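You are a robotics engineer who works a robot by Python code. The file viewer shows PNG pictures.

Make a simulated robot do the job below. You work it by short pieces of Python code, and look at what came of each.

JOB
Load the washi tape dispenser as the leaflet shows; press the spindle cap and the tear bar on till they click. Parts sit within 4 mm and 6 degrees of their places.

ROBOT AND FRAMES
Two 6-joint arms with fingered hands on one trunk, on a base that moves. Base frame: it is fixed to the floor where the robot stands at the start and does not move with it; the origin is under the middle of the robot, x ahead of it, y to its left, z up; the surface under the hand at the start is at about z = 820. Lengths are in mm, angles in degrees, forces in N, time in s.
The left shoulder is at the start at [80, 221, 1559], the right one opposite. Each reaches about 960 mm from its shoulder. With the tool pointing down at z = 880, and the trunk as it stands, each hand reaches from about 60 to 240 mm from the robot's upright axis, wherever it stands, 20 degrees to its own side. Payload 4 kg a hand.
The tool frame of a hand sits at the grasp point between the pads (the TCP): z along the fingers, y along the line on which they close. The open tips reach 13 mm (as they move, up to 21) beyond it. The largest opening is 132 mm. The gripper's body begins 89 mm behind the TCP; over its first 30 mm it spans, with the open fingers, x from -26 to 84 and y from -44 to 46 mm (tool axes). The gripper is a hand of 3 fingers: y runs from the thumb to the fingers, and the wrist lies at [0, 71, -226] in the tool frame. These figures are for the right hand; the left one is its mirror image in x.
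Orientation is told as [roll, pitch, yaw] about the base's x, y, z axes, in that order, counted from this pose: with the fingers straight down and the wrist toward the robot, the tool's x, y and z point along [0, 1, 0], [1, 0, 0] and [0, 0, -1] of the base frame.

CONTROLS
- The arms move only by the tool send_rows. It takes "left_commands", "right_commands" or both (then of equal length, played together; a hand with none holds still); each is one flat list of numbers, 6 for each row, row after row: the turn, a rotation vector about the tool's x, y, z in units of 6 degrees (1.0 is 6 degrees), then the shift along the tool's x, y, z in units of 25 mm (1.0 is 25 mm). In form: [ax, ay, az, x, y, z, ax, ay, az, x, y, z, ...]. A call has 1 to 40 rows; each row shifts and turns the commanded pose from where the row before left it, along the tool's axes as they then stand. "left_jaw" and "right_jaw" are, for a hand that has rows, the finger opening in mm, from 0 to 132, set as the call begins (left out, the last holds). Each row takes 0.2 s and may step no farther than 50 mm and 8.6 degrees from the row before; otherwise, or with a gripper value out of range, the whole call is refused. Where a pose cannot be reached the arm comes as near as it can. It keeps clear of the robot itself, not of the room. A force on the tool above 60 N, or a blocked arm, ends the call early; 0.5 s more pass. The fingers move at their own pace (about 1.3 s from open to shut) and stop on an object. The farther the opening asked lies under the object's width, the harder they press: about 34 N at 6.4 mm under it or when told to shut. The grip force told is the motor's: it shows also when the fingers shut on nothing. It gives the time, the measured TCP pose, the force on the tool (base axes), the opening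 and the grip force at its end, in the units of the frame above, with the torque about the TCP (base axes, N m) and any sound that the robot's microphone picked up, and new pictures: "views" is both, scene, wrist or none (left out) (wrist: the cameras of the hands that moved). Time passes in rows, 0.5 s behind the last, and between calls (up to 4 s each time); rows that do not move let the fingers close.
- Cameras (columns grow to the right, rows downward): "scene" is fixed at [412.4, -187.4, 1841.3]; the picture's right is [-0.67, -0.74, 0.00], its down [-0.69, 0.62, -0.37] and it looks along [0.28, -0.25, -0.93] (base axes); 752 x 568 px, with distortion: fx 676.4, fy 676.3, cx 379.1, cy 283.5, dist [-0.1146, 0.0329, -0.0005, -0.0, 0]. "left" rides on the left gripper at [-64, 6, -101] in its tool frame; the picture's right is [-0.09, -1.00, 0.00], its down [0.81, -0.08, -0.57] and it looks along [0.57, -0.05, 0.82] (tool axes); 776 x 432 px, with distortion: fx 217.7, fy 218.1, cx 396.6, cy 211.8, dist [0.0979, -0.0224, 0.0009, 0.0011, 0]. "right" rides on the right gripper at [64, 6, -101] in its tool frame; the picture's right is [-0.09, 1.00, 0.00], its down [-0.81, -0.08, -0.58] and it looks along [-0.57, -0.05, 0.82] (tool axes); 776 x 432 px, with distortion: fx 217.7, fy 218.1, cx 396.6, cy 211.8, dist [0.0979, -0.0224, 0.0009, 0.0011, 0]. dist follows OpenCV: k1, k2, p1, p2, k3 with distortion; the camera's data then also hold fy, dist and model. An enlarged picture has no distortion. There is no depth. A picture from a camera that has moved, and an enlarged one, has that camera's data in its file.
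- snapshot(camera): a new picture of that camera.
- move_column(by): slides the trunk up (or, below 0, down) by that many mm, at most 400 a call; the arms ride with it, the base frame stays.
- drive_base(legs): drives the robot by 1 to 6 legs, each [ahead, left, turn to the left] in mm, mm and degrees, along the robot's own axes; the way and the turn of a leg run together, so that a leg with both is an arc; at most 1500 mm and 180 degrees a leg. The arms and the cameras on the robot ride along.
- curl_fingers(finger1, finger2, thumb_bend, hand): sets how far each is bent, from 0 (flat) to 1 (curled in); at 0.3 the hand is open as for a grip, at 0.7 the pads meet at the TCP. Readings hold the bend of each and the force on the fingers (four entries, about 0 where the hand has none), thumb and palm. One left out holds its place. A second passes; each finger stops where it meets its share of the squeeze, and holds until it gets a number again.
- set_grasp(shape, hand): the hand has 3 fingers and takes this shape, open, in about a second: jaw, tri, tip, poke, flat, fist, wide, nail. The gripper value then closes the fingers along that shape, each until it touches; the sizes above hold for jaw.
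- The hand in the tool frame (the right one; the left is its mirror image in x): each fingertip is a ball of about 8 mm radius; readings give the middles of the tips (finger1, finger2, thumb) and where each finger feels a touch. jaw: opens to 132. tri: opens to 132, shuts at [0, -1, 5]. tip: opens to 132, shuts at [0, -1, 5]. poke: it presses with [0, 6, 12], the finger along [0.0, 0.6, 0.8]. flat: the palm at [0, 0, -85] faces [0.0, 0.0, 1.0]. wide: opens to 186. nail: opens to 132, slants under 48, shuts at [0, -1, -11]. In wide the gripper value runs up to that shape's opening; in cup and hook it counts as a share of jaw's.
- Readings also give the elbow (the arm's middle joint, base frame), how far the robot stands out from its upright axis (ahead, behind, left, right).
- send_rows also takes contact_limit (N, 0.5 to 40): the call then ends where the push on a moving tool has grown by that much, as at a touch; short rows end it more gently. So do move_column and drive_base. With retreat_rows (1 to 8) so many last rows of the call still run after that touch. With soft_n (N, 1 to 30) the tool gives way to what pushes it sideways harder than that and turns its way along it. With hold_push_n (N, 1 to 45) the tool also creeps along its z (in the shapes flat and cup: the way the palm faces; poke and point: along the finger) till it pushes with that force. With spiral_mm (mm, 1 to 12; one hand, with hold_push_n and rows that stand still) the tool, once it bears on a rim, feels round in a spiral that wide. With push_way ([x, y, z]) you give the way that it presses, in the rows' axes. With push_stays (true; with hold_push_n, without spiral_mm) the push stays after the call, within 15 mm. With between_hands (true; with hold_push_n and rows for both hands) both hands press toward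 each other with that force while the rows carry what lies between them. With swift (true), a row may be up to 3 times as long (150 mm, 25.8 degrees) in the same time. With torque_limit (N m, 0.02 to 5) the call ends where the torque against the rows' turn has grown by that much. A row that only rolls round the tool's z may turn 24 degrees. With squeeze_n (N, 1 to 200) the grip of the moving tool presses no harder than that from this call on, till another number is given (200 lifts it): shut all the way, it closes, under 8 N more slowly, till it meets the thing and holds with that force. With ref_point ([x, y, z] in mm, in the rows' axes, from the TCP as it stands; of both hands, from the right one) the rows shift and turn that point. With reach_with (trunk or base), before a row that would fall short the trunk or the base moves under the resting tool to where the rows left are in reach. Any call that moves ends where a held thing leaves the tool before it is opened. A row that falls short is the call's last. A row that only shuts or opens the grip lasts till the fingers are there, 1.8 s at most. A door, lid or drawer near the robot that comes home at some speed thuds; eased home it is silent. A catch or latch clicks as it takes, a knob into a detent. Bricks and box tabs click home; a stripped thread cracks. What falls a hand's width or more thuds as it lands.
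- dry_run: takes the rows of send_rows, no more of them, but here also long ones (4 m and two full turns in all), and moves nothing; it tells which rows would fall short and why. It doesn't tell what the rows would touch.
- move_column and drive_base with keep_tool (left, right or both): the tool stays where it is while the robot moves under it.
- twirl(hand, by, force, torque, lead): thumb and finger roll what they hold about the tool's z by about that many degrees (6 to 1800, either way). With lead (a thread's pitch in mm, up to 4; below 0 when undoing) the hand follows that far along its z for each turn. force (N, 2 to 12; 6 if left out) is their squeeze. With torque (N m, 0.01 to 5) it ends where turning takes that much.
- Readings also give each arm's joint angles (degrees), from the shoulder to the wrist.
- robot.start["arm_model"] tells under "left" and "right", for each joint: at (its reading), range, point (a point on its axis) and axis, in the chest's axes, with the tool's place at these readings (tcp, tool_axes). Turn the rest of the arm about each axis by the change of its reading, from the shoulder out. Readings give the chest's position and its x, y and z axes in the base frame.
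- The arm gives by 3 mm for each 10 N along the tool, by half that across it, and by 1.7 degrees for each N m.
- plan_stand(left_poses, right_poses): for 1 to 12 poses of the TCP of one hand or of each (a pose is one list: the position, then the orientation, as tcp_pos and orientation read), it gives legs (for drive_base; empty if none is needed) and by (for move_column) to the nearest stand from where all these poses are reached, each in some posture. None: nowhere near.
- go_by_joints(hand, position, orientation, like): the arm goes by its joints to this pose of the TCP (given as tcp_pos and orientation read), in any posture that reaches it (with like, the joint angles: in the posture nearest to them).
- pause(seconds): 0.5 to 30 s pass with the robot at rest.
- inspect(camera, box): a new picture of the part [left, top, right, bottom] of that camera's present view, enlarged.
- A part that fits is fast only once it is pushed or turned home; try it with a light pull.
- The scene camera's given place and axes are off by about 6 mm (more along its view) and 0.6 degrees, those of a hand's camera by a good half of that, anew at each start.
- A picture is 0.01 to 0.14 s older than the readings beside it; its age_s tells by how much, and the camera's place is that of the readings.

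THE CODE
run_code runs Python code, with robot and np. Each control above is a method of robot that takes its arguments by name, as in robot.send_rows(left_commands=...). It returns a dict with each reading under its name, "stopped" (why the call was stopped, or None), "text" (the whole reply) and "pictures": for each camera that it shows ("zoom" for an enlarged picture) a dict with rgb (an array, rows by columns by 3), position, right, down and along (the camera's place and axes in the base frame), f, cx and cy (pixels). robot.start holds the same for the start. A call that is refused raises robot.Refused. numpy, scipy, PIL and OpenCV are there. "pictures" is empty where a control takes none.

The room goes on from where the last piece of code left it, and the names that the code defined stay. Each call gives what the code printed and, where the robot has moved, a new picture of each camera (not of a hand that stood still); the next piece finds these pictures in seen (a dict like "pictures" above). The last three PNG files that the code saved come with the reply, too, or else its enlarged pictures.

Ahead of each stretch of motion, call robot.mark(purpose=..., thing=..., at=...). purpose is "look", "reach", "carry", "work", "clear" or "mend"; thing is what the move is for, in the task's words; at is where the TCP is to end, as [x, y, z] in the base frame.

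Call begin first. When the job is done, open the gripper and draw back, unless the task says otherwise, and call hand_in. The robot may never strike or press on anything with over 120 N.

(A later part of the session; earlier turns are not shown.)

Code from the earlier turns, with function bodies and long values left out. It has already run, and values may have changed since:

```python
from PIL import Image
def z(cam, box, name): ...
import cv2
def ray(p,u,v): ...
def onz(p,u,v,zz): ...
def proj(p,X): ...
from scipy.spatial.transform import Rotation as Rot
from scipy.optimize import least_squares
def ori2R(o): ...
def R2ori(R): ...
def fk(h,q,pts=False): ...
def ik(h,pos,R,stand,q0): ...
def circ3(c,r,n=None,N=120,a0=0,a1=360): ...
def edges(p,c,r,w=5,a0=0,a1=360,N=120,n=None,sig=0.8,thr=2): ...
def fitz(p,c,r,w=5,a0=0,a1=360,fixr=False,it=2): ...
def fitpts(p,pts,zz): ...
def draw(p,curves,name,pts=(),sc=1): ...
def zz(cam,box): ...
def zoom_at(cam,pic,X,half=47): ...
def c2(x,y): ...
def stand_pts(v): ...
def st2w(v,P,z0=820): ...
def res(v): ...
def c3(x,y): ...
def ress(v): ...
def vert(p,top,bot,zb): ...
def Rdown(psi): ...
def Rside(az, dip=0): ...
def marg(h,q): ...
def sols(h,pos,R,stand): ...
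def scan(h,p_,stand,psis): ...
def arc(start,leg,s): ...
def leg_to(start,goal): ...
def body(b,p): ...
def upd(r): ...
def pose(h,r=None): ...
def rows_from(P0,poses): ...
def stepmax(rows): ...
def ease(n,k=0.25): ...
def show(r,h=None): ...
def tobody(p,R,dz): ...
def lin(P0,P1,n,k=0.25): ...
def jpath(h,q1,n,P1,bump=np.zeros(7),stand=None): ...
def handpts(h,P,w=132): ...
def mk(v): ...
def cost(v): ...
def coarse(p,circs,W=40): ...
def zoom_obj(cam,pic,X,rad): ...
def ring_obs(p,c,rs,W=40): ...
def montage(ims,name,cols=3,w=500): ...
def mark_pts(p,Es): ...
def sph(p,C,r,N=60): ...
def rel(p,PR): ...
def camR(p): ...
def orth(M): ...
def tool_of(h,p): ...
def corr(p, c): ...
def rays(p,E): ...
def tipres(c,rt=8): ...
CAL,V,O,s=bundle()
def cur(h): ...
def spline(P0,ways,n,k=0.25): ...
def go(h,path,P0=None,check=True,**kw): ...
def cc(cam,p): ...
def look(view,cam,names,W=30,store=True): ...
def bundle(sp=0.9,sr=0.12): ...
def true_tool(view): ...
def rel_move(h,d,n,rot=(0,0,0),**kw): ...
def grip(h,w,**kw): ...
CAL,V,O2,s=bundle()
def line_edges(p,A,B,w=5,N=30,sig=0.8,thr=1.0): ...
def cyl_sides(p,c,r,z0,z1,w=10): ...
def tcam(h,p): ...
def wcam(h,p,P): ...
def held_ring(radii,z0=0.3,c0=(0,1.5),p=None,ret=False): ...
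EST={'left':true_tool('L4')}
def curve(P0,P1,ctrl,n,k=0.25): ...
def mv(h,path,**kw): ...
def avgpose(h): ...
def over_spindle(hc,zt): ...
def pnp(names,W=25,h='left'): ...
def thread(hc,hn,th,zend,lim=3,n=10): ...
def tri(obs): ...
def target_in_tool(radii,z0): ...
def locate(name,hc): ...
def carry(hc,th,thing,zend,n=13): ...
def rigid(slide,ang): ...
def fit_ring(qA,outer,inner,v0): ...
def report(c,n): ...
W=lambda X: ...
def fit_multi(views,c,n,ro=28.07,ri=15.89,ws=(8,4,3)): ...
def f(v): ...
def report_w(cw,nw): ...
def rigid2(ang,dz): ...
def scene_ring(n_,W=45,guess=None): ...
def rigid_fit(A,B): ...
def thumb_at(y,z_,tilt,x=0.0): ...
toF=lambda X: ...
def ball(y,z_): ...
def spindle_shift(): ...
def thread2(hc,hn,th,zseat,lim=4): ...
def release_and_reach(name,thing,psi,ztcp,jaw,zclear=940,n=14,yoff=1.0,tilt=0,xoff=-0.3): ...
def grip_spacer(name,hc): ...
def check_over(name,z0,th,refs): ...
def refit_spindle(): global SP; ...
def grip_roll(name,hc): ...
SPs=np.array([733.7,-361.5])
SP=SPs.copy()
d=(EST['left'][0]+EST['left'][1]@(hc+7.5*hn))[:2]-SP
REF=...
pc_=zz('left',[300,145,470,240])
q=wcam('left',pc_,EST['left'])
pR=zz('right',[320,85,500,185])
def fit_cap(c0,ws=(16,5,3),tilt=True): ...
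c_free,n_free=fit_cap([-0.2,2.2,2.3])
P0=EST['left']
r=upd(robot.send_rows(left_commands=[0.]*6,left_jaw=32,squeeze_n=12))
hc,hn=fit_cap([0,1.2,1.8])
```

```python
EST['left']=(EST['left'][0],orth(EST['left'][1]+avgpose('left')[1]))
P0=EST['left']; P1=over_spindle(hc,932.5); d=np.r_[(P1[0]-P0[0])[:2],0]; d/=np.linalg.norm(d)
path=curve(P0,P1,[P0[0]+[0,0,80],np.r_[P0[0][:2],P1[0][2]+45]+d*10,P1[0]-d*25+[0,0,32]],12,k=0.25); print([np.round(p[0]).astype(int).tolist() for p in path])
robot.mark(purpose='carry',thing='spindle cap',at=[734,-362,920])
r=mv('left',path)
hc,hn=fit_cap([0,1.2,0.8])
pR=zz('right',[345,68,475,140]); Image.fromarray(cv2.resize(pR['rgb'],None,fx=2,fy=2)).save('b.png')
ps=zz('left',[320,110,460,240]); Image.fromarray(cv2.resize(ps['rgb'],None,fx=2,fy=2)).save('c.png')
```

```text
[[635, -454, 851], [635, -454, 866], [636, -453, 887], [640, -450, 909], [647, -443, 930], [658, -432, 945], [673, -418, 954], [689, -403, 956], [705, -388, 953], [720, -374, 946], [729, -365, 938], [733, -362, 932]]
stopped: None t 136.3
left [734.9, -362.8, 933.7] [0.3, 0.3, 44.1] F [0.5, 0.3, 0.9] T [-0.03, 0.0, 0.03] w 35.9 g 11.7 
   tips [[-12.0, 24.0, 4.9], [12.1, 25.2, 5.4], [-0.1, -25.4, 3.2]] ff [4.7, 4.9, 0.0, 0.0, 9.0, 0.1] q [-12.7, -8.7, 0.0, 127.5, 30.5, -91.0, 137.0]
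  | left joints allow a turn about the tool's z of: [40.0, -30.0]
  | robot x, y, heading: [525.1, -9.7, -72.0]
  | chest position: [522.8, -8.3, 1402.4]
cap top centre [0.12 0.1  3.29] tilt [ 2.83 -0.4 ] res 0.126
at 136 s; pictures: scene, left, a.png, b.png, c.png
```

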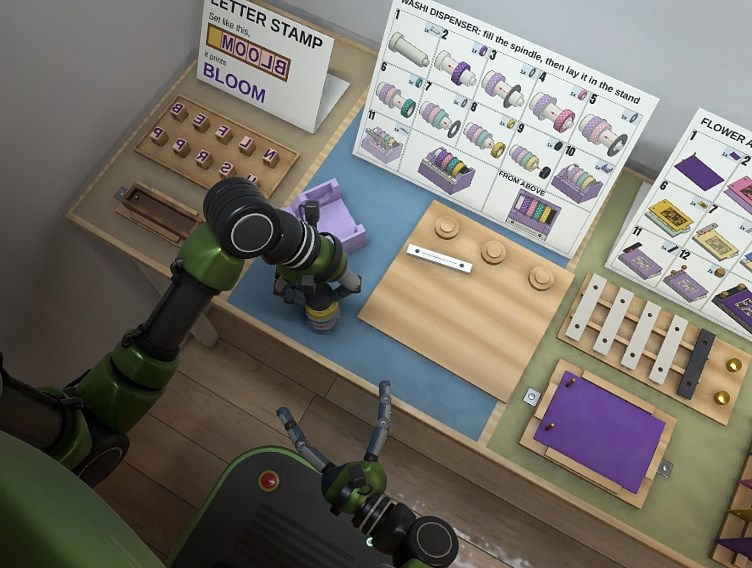

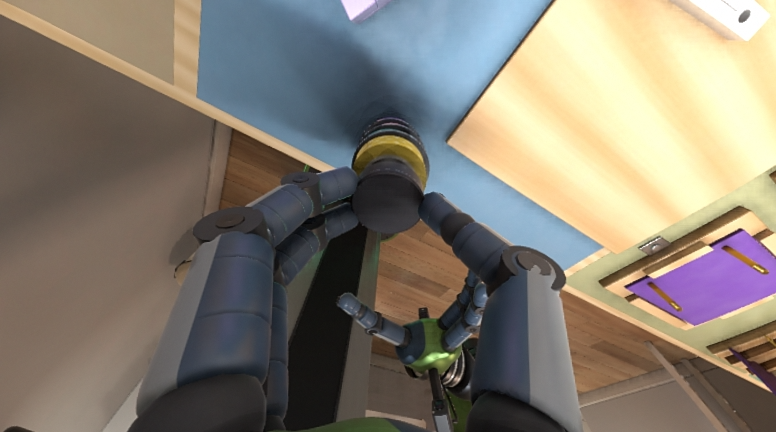

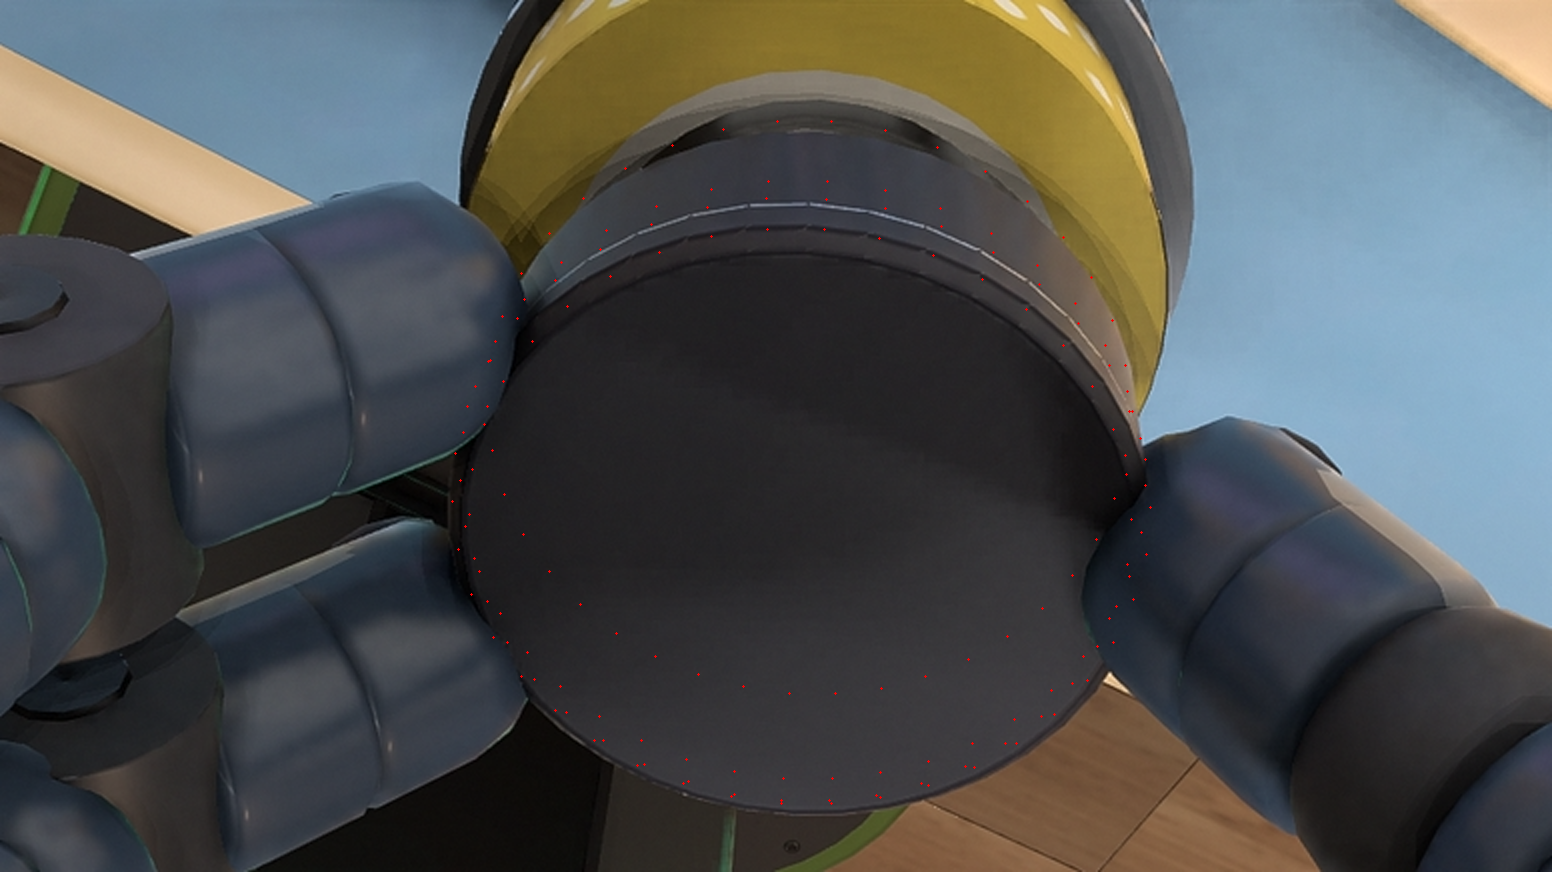

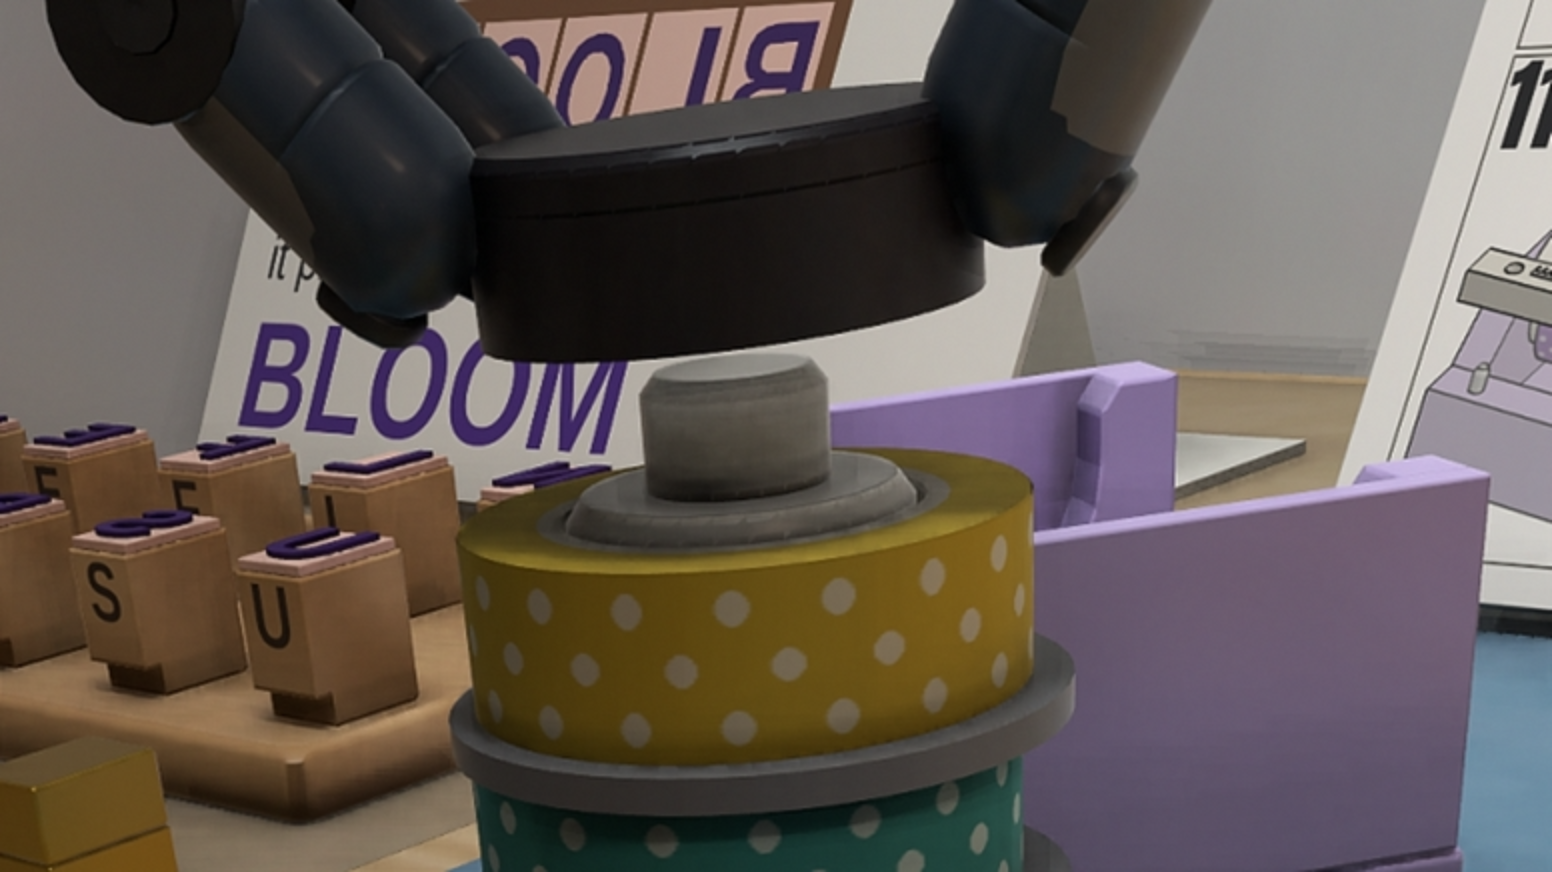

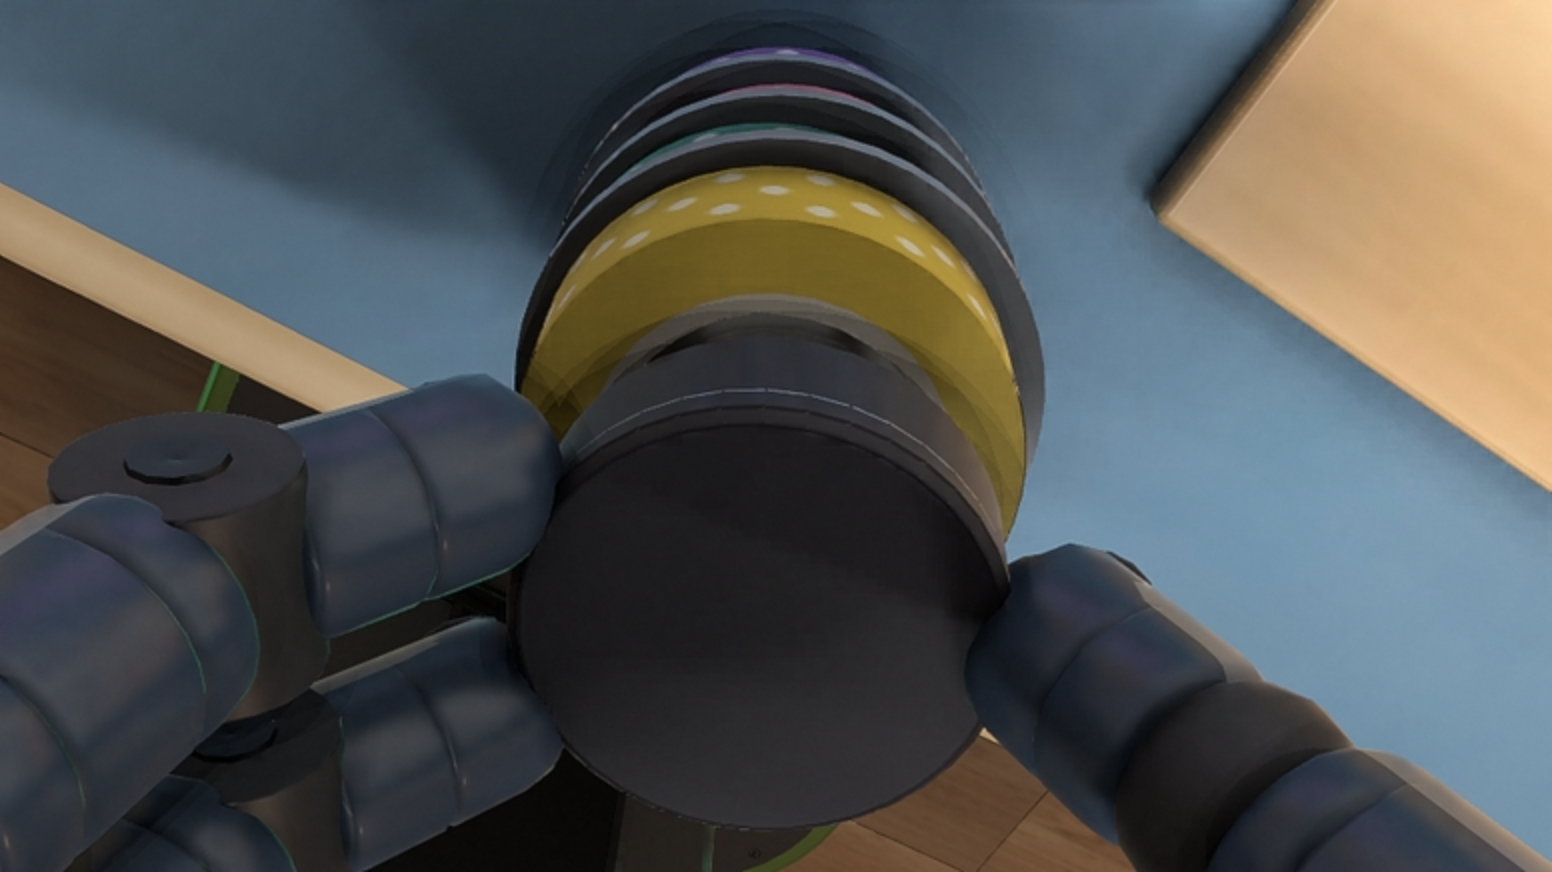

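```python
h2=lambda L:np.array(L,float)/2-0.25
def cdist(q,E,c,r_,n=np.array([0,0,1.])):
    U=proj(q,circ3(c,r_,n,720)); d=np.linalg.norm(E[:,None]-U[None],axis=2); i=d.argmin(1); T=U[(i+1)%720]-U[i-1]; T/=np.linalg.norm(T,axis=1)[:,None]; w=E-U[i]
    return (w[:,0]*T[:,1]-w[:,1]*T[:,0])*np.linalg.norm(c-q['position'])/q['f']
def sh(q,t): q=dict(q); q['position']=q['position']+t; return q
# reference picture: yellow against the spindle
qF=wcam('left',REF['stub'],REF['pose'])
Fs=dict(top=h2([(745,596),(690,612),(655,660),(672,712),(740,737),(805,716),(832,665),(805,615)]),sh=h2([(755,456),(670,478),(605,530),(585,600),(610,670),(850,490),(905,560),(905,630)]),foot=h2([(750,520),(690,535),(655,570),(810,535),(840,575)]),
  yin=h2([(750,413),(660,432),(590,480),(553,570),(585,670),(670,725),(830,724),(910,665),(944,575),(915,490),(840,432)]),yout=h2([(745,304),(620,330),(520,390),(445,530),(490,690),(610,780),(750,812),(890,783),(990,710),(960,382),(860,322)]),
  s3=h2([(765,192),(660,210),(570,262),(870,212),(965,268),(1035,360)]))
def f(v):
    q=sh(qF,v[:3]); S=lambda z_:np.r_[SP,z_]; Y=np.r_[SP+v[3:5],v[5]]
    return np.r_[cdist(q,Fs['top'],S(914),6.7),cdist(q,Fs['sh'],S(904),14.1),cdist(q,Fs['foot'],S(904),7.85),cdist(q,Fs['yin'],Y,15.98),cdist(q,Fs['yout'],Y,24.84),cdist(q,Fs['s3'],np.r_[SP+v[6:8],887.3],28.07),(v[5]-902.6)*1.0]
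s=least_squares(f,[0,0,0,0,0,902.6,0,0],loss='soft_l1',f_scale=0.1); print('ref',s.x,np.abs(s.fun).mean()); YR=s.x[3:5]; S3=s.x[6:8]
Rl=orth(EST['left'][1]+avgpose('left')[1]); qL=wcam('left',ps,(EST['left'][0],Rl)); qR=corr(pR,CAL['right'])
Ls=dict(yout=h2([(775,218),(690,230),(610,272),(555,330),(860,232),(940,280),(1005,360)]),ycore=h2([(775,293),(700,308),(850,308)]),s3=h2([(780,138),(690,153),(610,195),(540,280),(870,153),(950,200),(1015,280),(1043,390)]),
  ctop=h2([(760,425),(680,437),(600,472),(545,530),(522,620),(850,440),(925,480),(980,545)]),cfar=h2([(600,772),(680,813),(770,829),(860,815),(930,777)]),cbot=h2([(770,334),(700,346),(640,372),(585,425),(840,347),(900,376),(950,425)]))
Rs=dict(yout=h2([(458,541),(520,566),(620,574),(760,565),(900,540),(1000,508),(1033,482)]),top=h2([(654,374),(700,381),(760,376),(815,361),(740,354)]),foot=h2([(647,491),(700,500),(760,498),(830,478)]),
  cbot=h2([(481,346),(520,360),(600,362),(750,346),(880,320),(960,297),(984,278)]),cseam=h2([(520,217),(620,216),(740,201),(860,178),(930,160)]))
def parts(v):
    ql=sh(qL,v[:3]); qr=sh(qR,v[3:6]); Y=np.r_[SP+v[6:8],902.4]; c=v[8:11]; n=np.array([v[11],v[12],1.]); n/=np.linalg.norm(n); return ql,qr,Y,c,n
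def f(v):
    ql,qr,Y,c,n=parts(v)
    return np.r_[cdist(ql,Ls['yout'],Y,24.84),cdist(ql,Ls['s3'],np.r_[SP+S3,887.3],28.07),cdist(ql,Ls['ctop'],c+14*n,19.75,n),cdist(ql,Ls['cfar'],c+12.7*n,21,n),cdist(ql,Ls['cbot'],c,21,n),
      cdist(qr,Rs['yout'],Y,24.84),cdist(qr,Rs['top'],np.r_[SP,914],6.7),cdist(qr,Rs['foot'],np.r_[SP,904],7.85),cdist(qr,Rs['cbot'],c,21,n),cdist(qr,Rs['cseam'],c+10.3*n,21,n),(v[6:8]-YR)*0.5,v[:6]*0.03]
s=least_squares(f,np.r_[np.zeros(6),YR,SP,917.5,0,0],loss='soft_l1',f_scale=0.1); ql,qr,Y,cb,nb=parts(s.x)
print(s.x[:8],'cap bottom centre - spindle',cb[:2]-SP,cb[2],'tilt',np.degrees(nb[:2]),np.abs(s.fun).mean())
cs=[circ3(cb,21,nb,50),circ3(cb+14*nb,19.75,nb,50),circ3(Y,24.84,None,50),circ3(np.r_[SP,914],6.7,None,20)]
draw(ql,cs,'a.png',sc=2); draw(qr,cs,'b.png',sc=2)
```

```text
ref [  0.87  -0.84   1.42   0.54  -0.56 903.38  -0.43  -0.46] 0.3148979788859889
[ 1.26  0.41  1.53 -2.93  0.26  1.35  0.22 -0.5 ] cap bottom centre - spindle [-0.66  0.  ] 917.7188736949008 tilt [1.34 1.22] 0.21595231019713707
at 136 s; pictures: a.png, b.png
```

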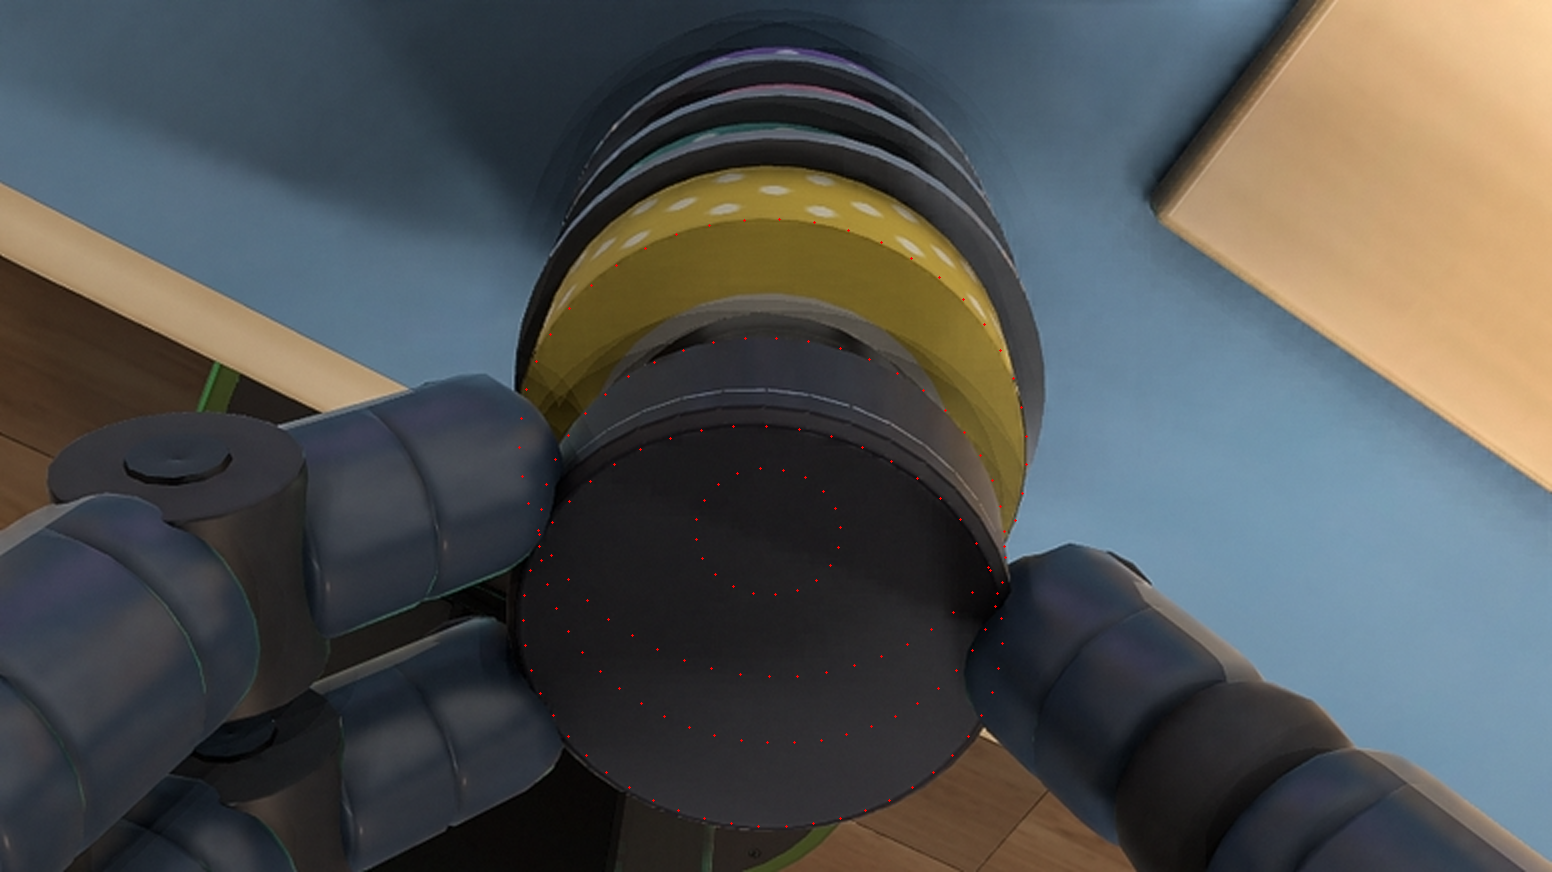

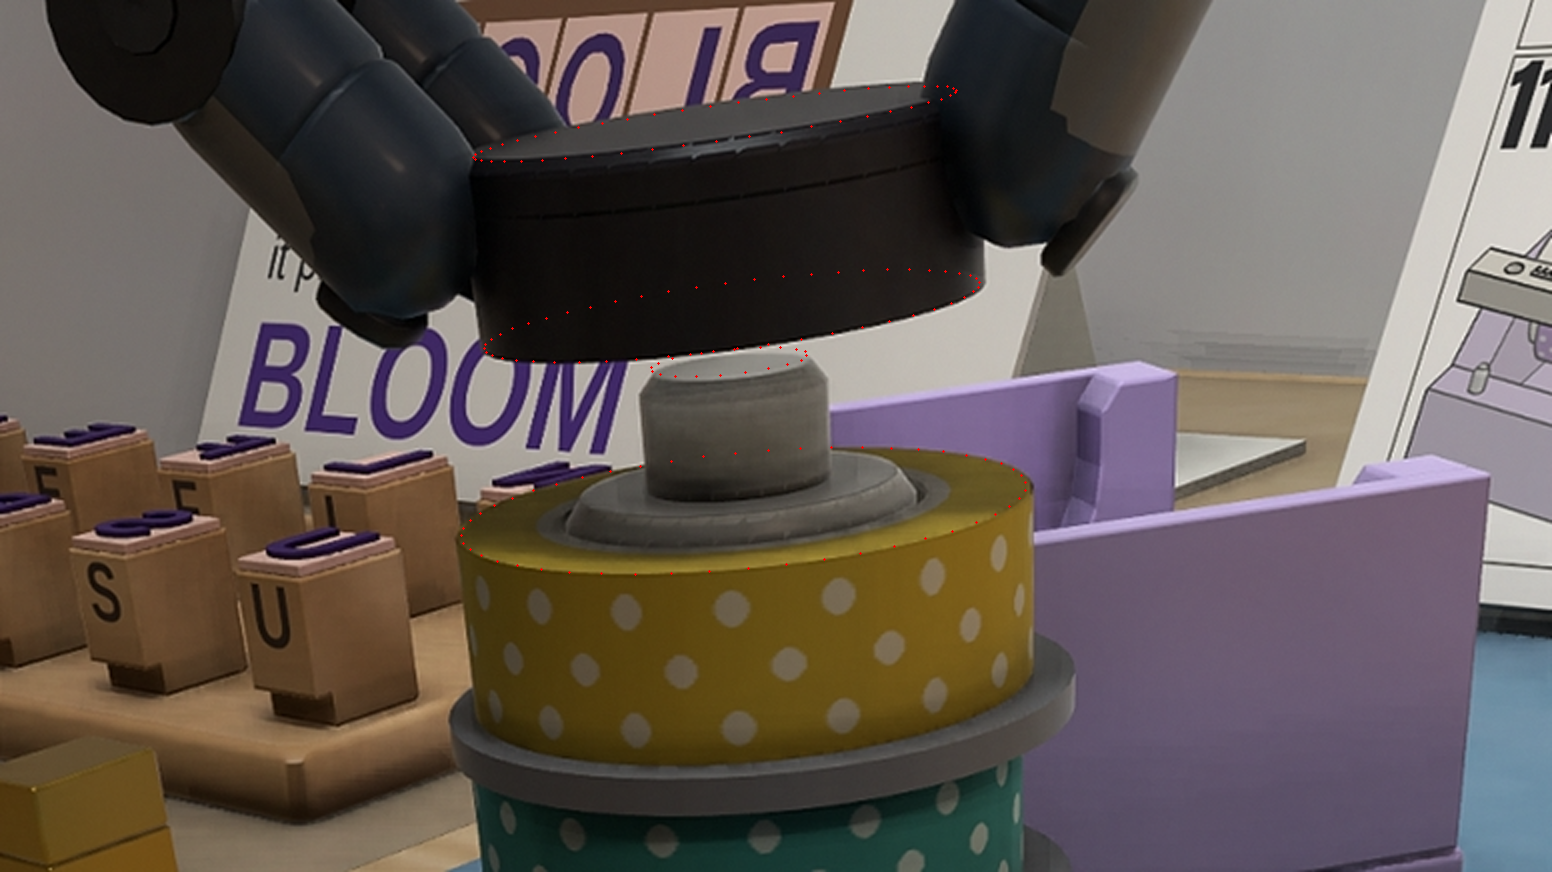

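```python
P0=(EST['left'][0]+s.x[:3],Rl); EST['left']=P0
ax=np.cross(nb,[0,0,1.]); Rc=Rot.from_rotvec(ax).as_matrix()
def cap_at(zb): return np.r_[SP-[0.05,0],zb]+Rc@(P0[0]-cb),Rc@P0[1]
robot.mark(purpose='work',thing='spindle cap',at=[float(x) for x in cap_at(904)[0]])
r=mv('left',[cap_at(z_) for z_ in (916,914,912,910,907.5,905,903.5)],contact_limit=4)
pR=zz('right',[345,78,475,150]); Image.fromarray(cv2.resize(pR['rgb'],None,fx=2,fy=2)).save('b.png')
```

```text
stopped: None t 138.0
left [733.0, -361.9, 920.7] [0.1, -1.6, 44.3] F [1.0, -0.7, 3.1] T [0.01, -0.04, 0.01] w 35.5 g 11.6 
   tips [[-12.0, 24.0, 4.9], [12.1, 25.2, 5.4], [-0.4, -23.3, 2.1]] ff [4.9, 5.0, 0.0, 0.1, 9.1, 0.0] q [-14.0, -8.6, 0.0, 125.6, 28.4, -90.2, 137.0]
  | left joints allow a turn about the tool's z of: [40.0, -30.0]
  | robot x, y, heading: [525.1, -9.7, -72.0]
  | chest position: [523.5, -7.2, 1403.3]
at 138 s; pictures: scene, left, b.png
```

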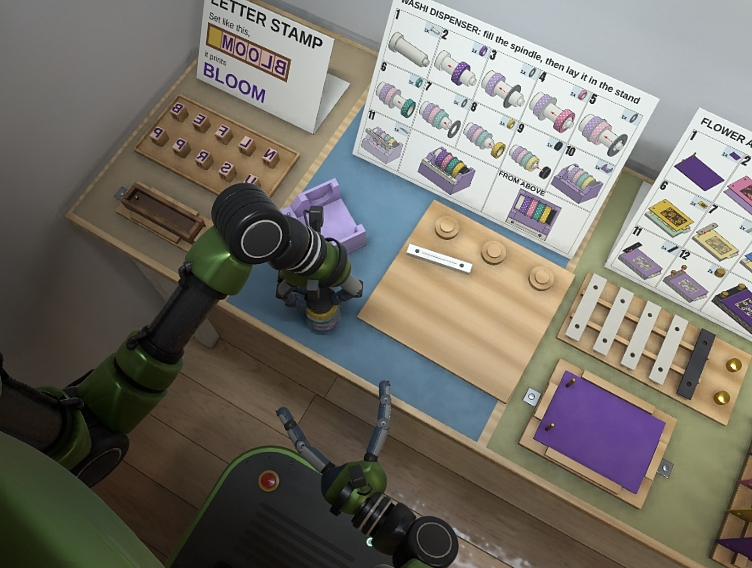

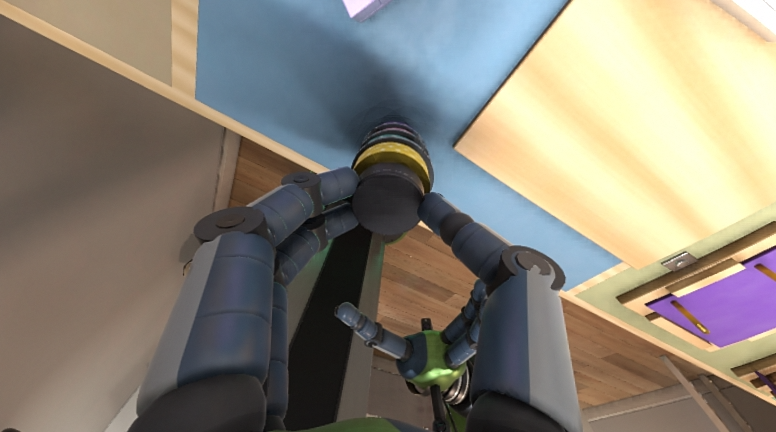

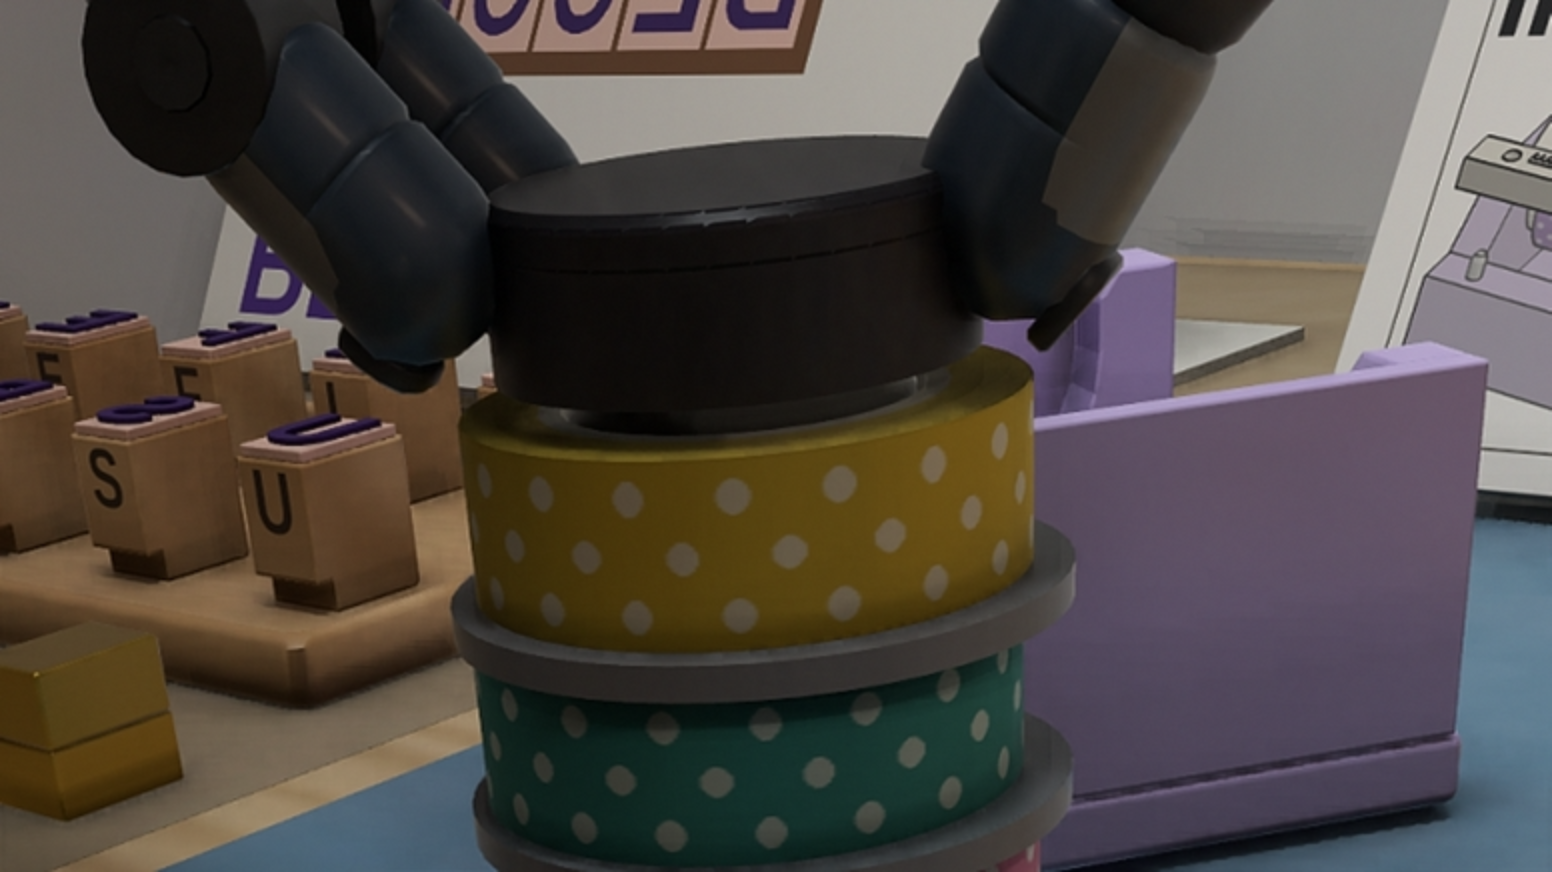

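```python
r=mv('left',[cap_at(z_) for z_ in (902.3,901.1,899.9,898.7)],contact_limit=18)
pR=zz('right',[345,78,475,150]); Image.fromarray(cv2.resize(pR['rgb'],None,fx=2,fy=2)).save('b.png')
```

```text
stopped: None t 139.4
left [734.5, -362.6, 918.5] [0.1, -1.6, 44.3] F [-0.5, 0.2, 8.4] T [-0.01, 0.03, -0.07] w 36.0 g 12.2 
   tips [[-12.6, 23.2, 4.0], [12.1, 24.0, 3.8], [-0.4, -25.0, 3.3]] ff [5.7, 5.7, 0.1, 0.1, 10.1, 0.0] q [-14.0, -8.7, 0.0, 125.3, 28.4, -89.7, 136.7]
  | left joints allow a turn about the tool's z of: [40.0, -30.0]
  | robot x, y, heading: [525.1, -9.7, -72.0]
  | chest position: [522.2, -6.6, 1401.9]
at 139 s; pictures: scene, b.png
```

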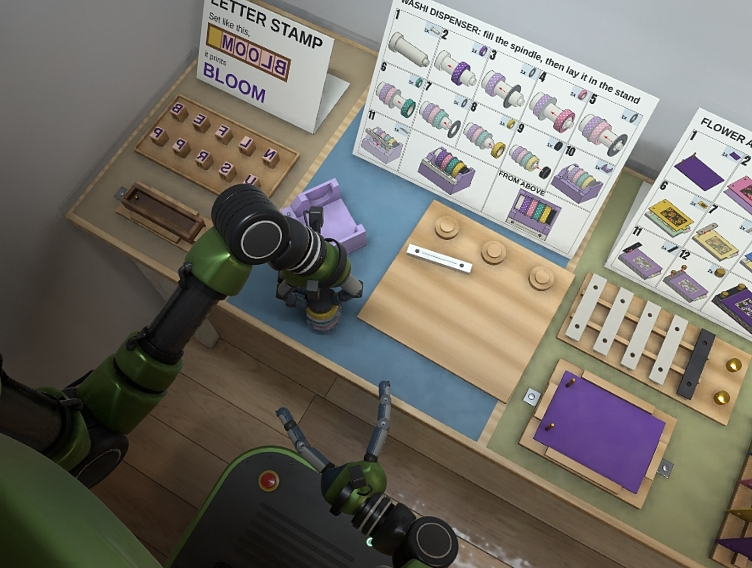

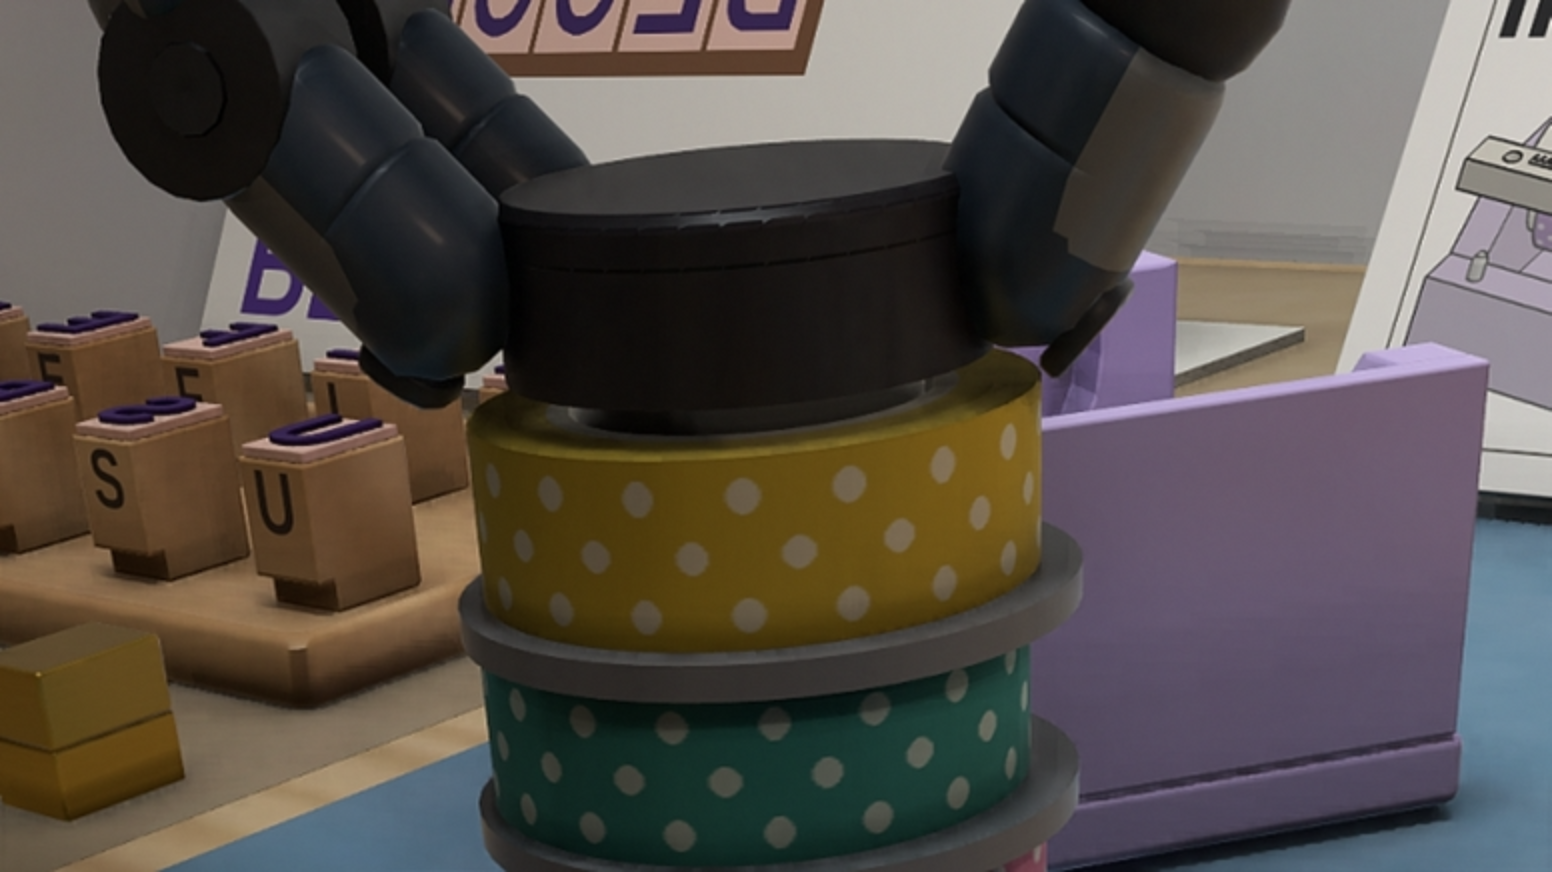

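```python
def cap_at2(zb,k): P=cap_at(zb); return P[0]+k*np.array([0.485,0.875,0]),P[1]
r=mv('left',[cap_at2(898.7,0.3),cap_at2(898.7,0.6),cap_at2(897.5,0.8),cap_at2(896.2,1.0),cap_at2(894.9,1.2),cap_at2(893.6,1.4)],contact_limit=16,jaw=28,squeeze_n=26)
pR=zz('right',[345,78,475,150]); Image.fromarray(cv2.resize(pR['rgb'],None,fx=2,fy=2)).save('b.png')
```

```text
stopped: stopped in row 6 (left hand): the force on the tool changed by as much as was asked; the commanded pose now lies on the row's line, as far along as the tool got t 141.5
left [734.5, -362.1, 914.4] [0.0, -1.8, 44.2] F [-0.5, -1.5, 3.4] T [0.03, -0.03, 0.01] w 32.1 g 23.2 
   tips [[-13.0, 21.7, 5.2], [12.4, 20.9, 4.3], [0.2, -19.9, 2.3]] ff [0.1, 0.1, 0.1, 0.1, 0.0, 0.0] q [-14.1, -9.0, 0.0, 125.1, 28.2, -89.3, 136.5]
  | left joints allow a turn about the tool's z of: [40.0, -30.0]
  | robot x, y, heading: [525.1, -9.7, -72.0]
  | chest position: [522.8, -9.5, 1403.7]
  | stopped in row 6 (left hand): the force on the tool changed by as much as was asked; the commanded pose now lies on the row's line, as far along as the tool got
at 142 s; pictures: scene, left, b.png
```

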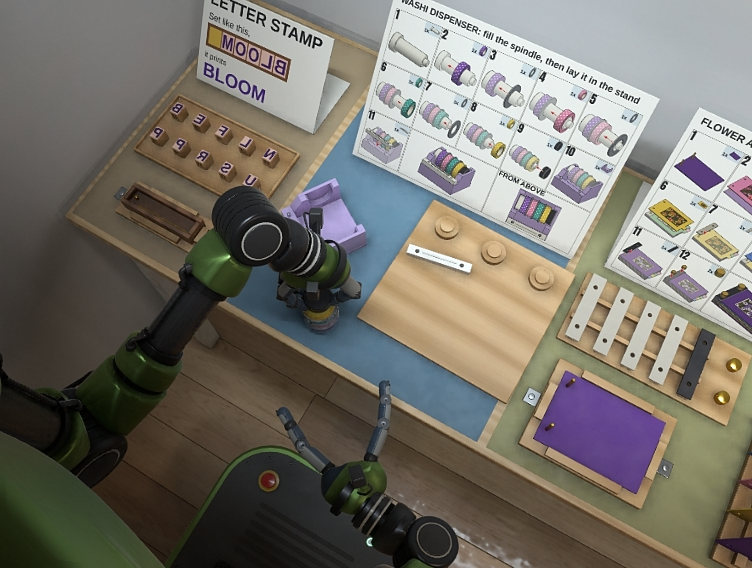

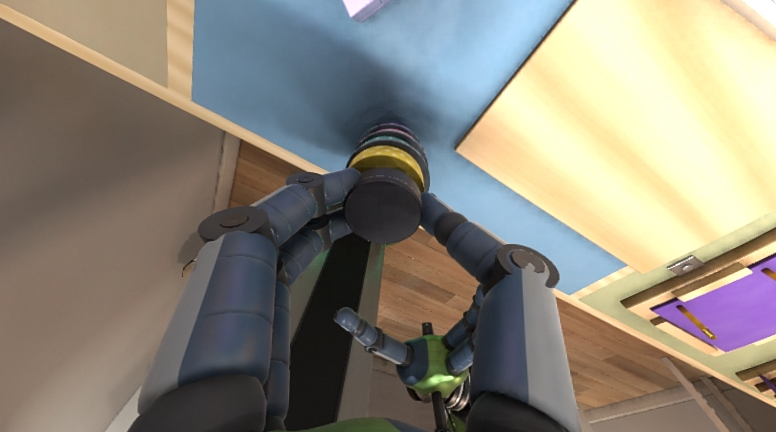

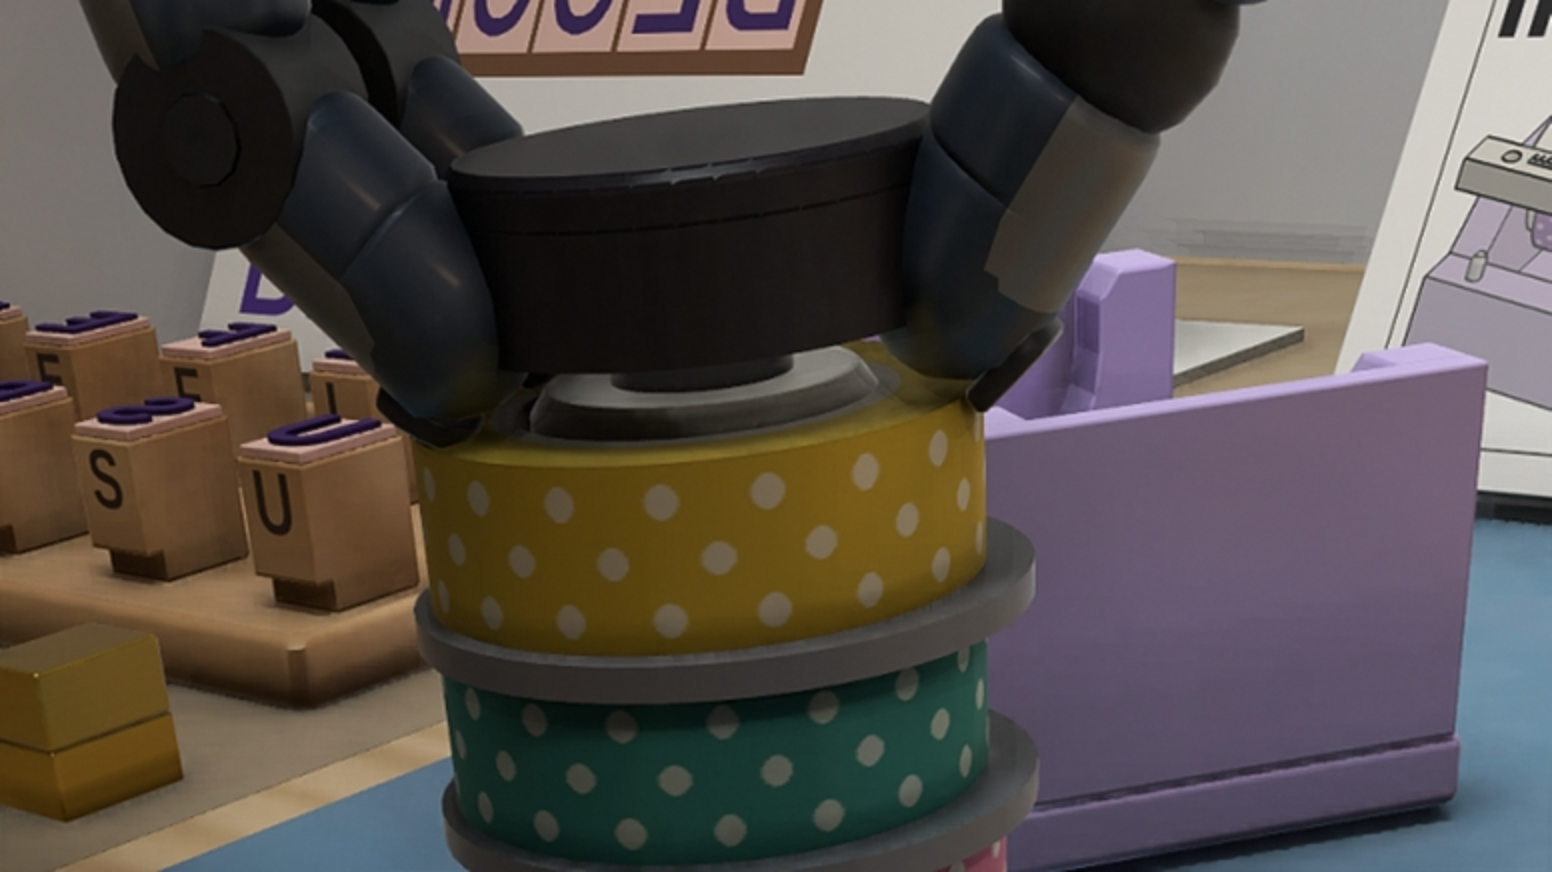

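```python
robot.mark(purpose='mend',thing='spindle cap',at=[734,-362,936])
r=grip('left',52)
pR=zz('right',[320,85,500,185]); Image.fromarray(cv2.resize(pR['rgb'],None,fx=1.6,fy=1.6)).save('b.png')
ps=zz('left',[320,120,460,260]); Image.fromarray(cv2.resize(ps['rgb'],None,fx=2,fy=2)).save('c.png')
```

```text
stopped: None t 143.1
left [733.6, -361.0, 913.2] [0.1, -1.8, 44.2] F [0.1, -0.4, 0.3] T [-0.02, 0.01, 0.04] w 53.0 g 0.0 
   tips [[-12.0, 35.0, 5.1], [12.6, 35.4, 4.4], [0.3, -34.7, 3.8]] ff [0.0, 0.0, 0.0, 0.0, 0.1, 0.0] q [-14.0, -9.1, 0.0, 125.0, 28.3, -89.1, 136.4]
  | left joints allow a turn about the tool's z of: [40.0, -30.0]
  | robot x, y, heading: [525.1, -9.7, -72.0]
  | chest position: [522.9, -9.5, 1403.8]
at 143 s; pictures: scene, left, b.png, c.png
```

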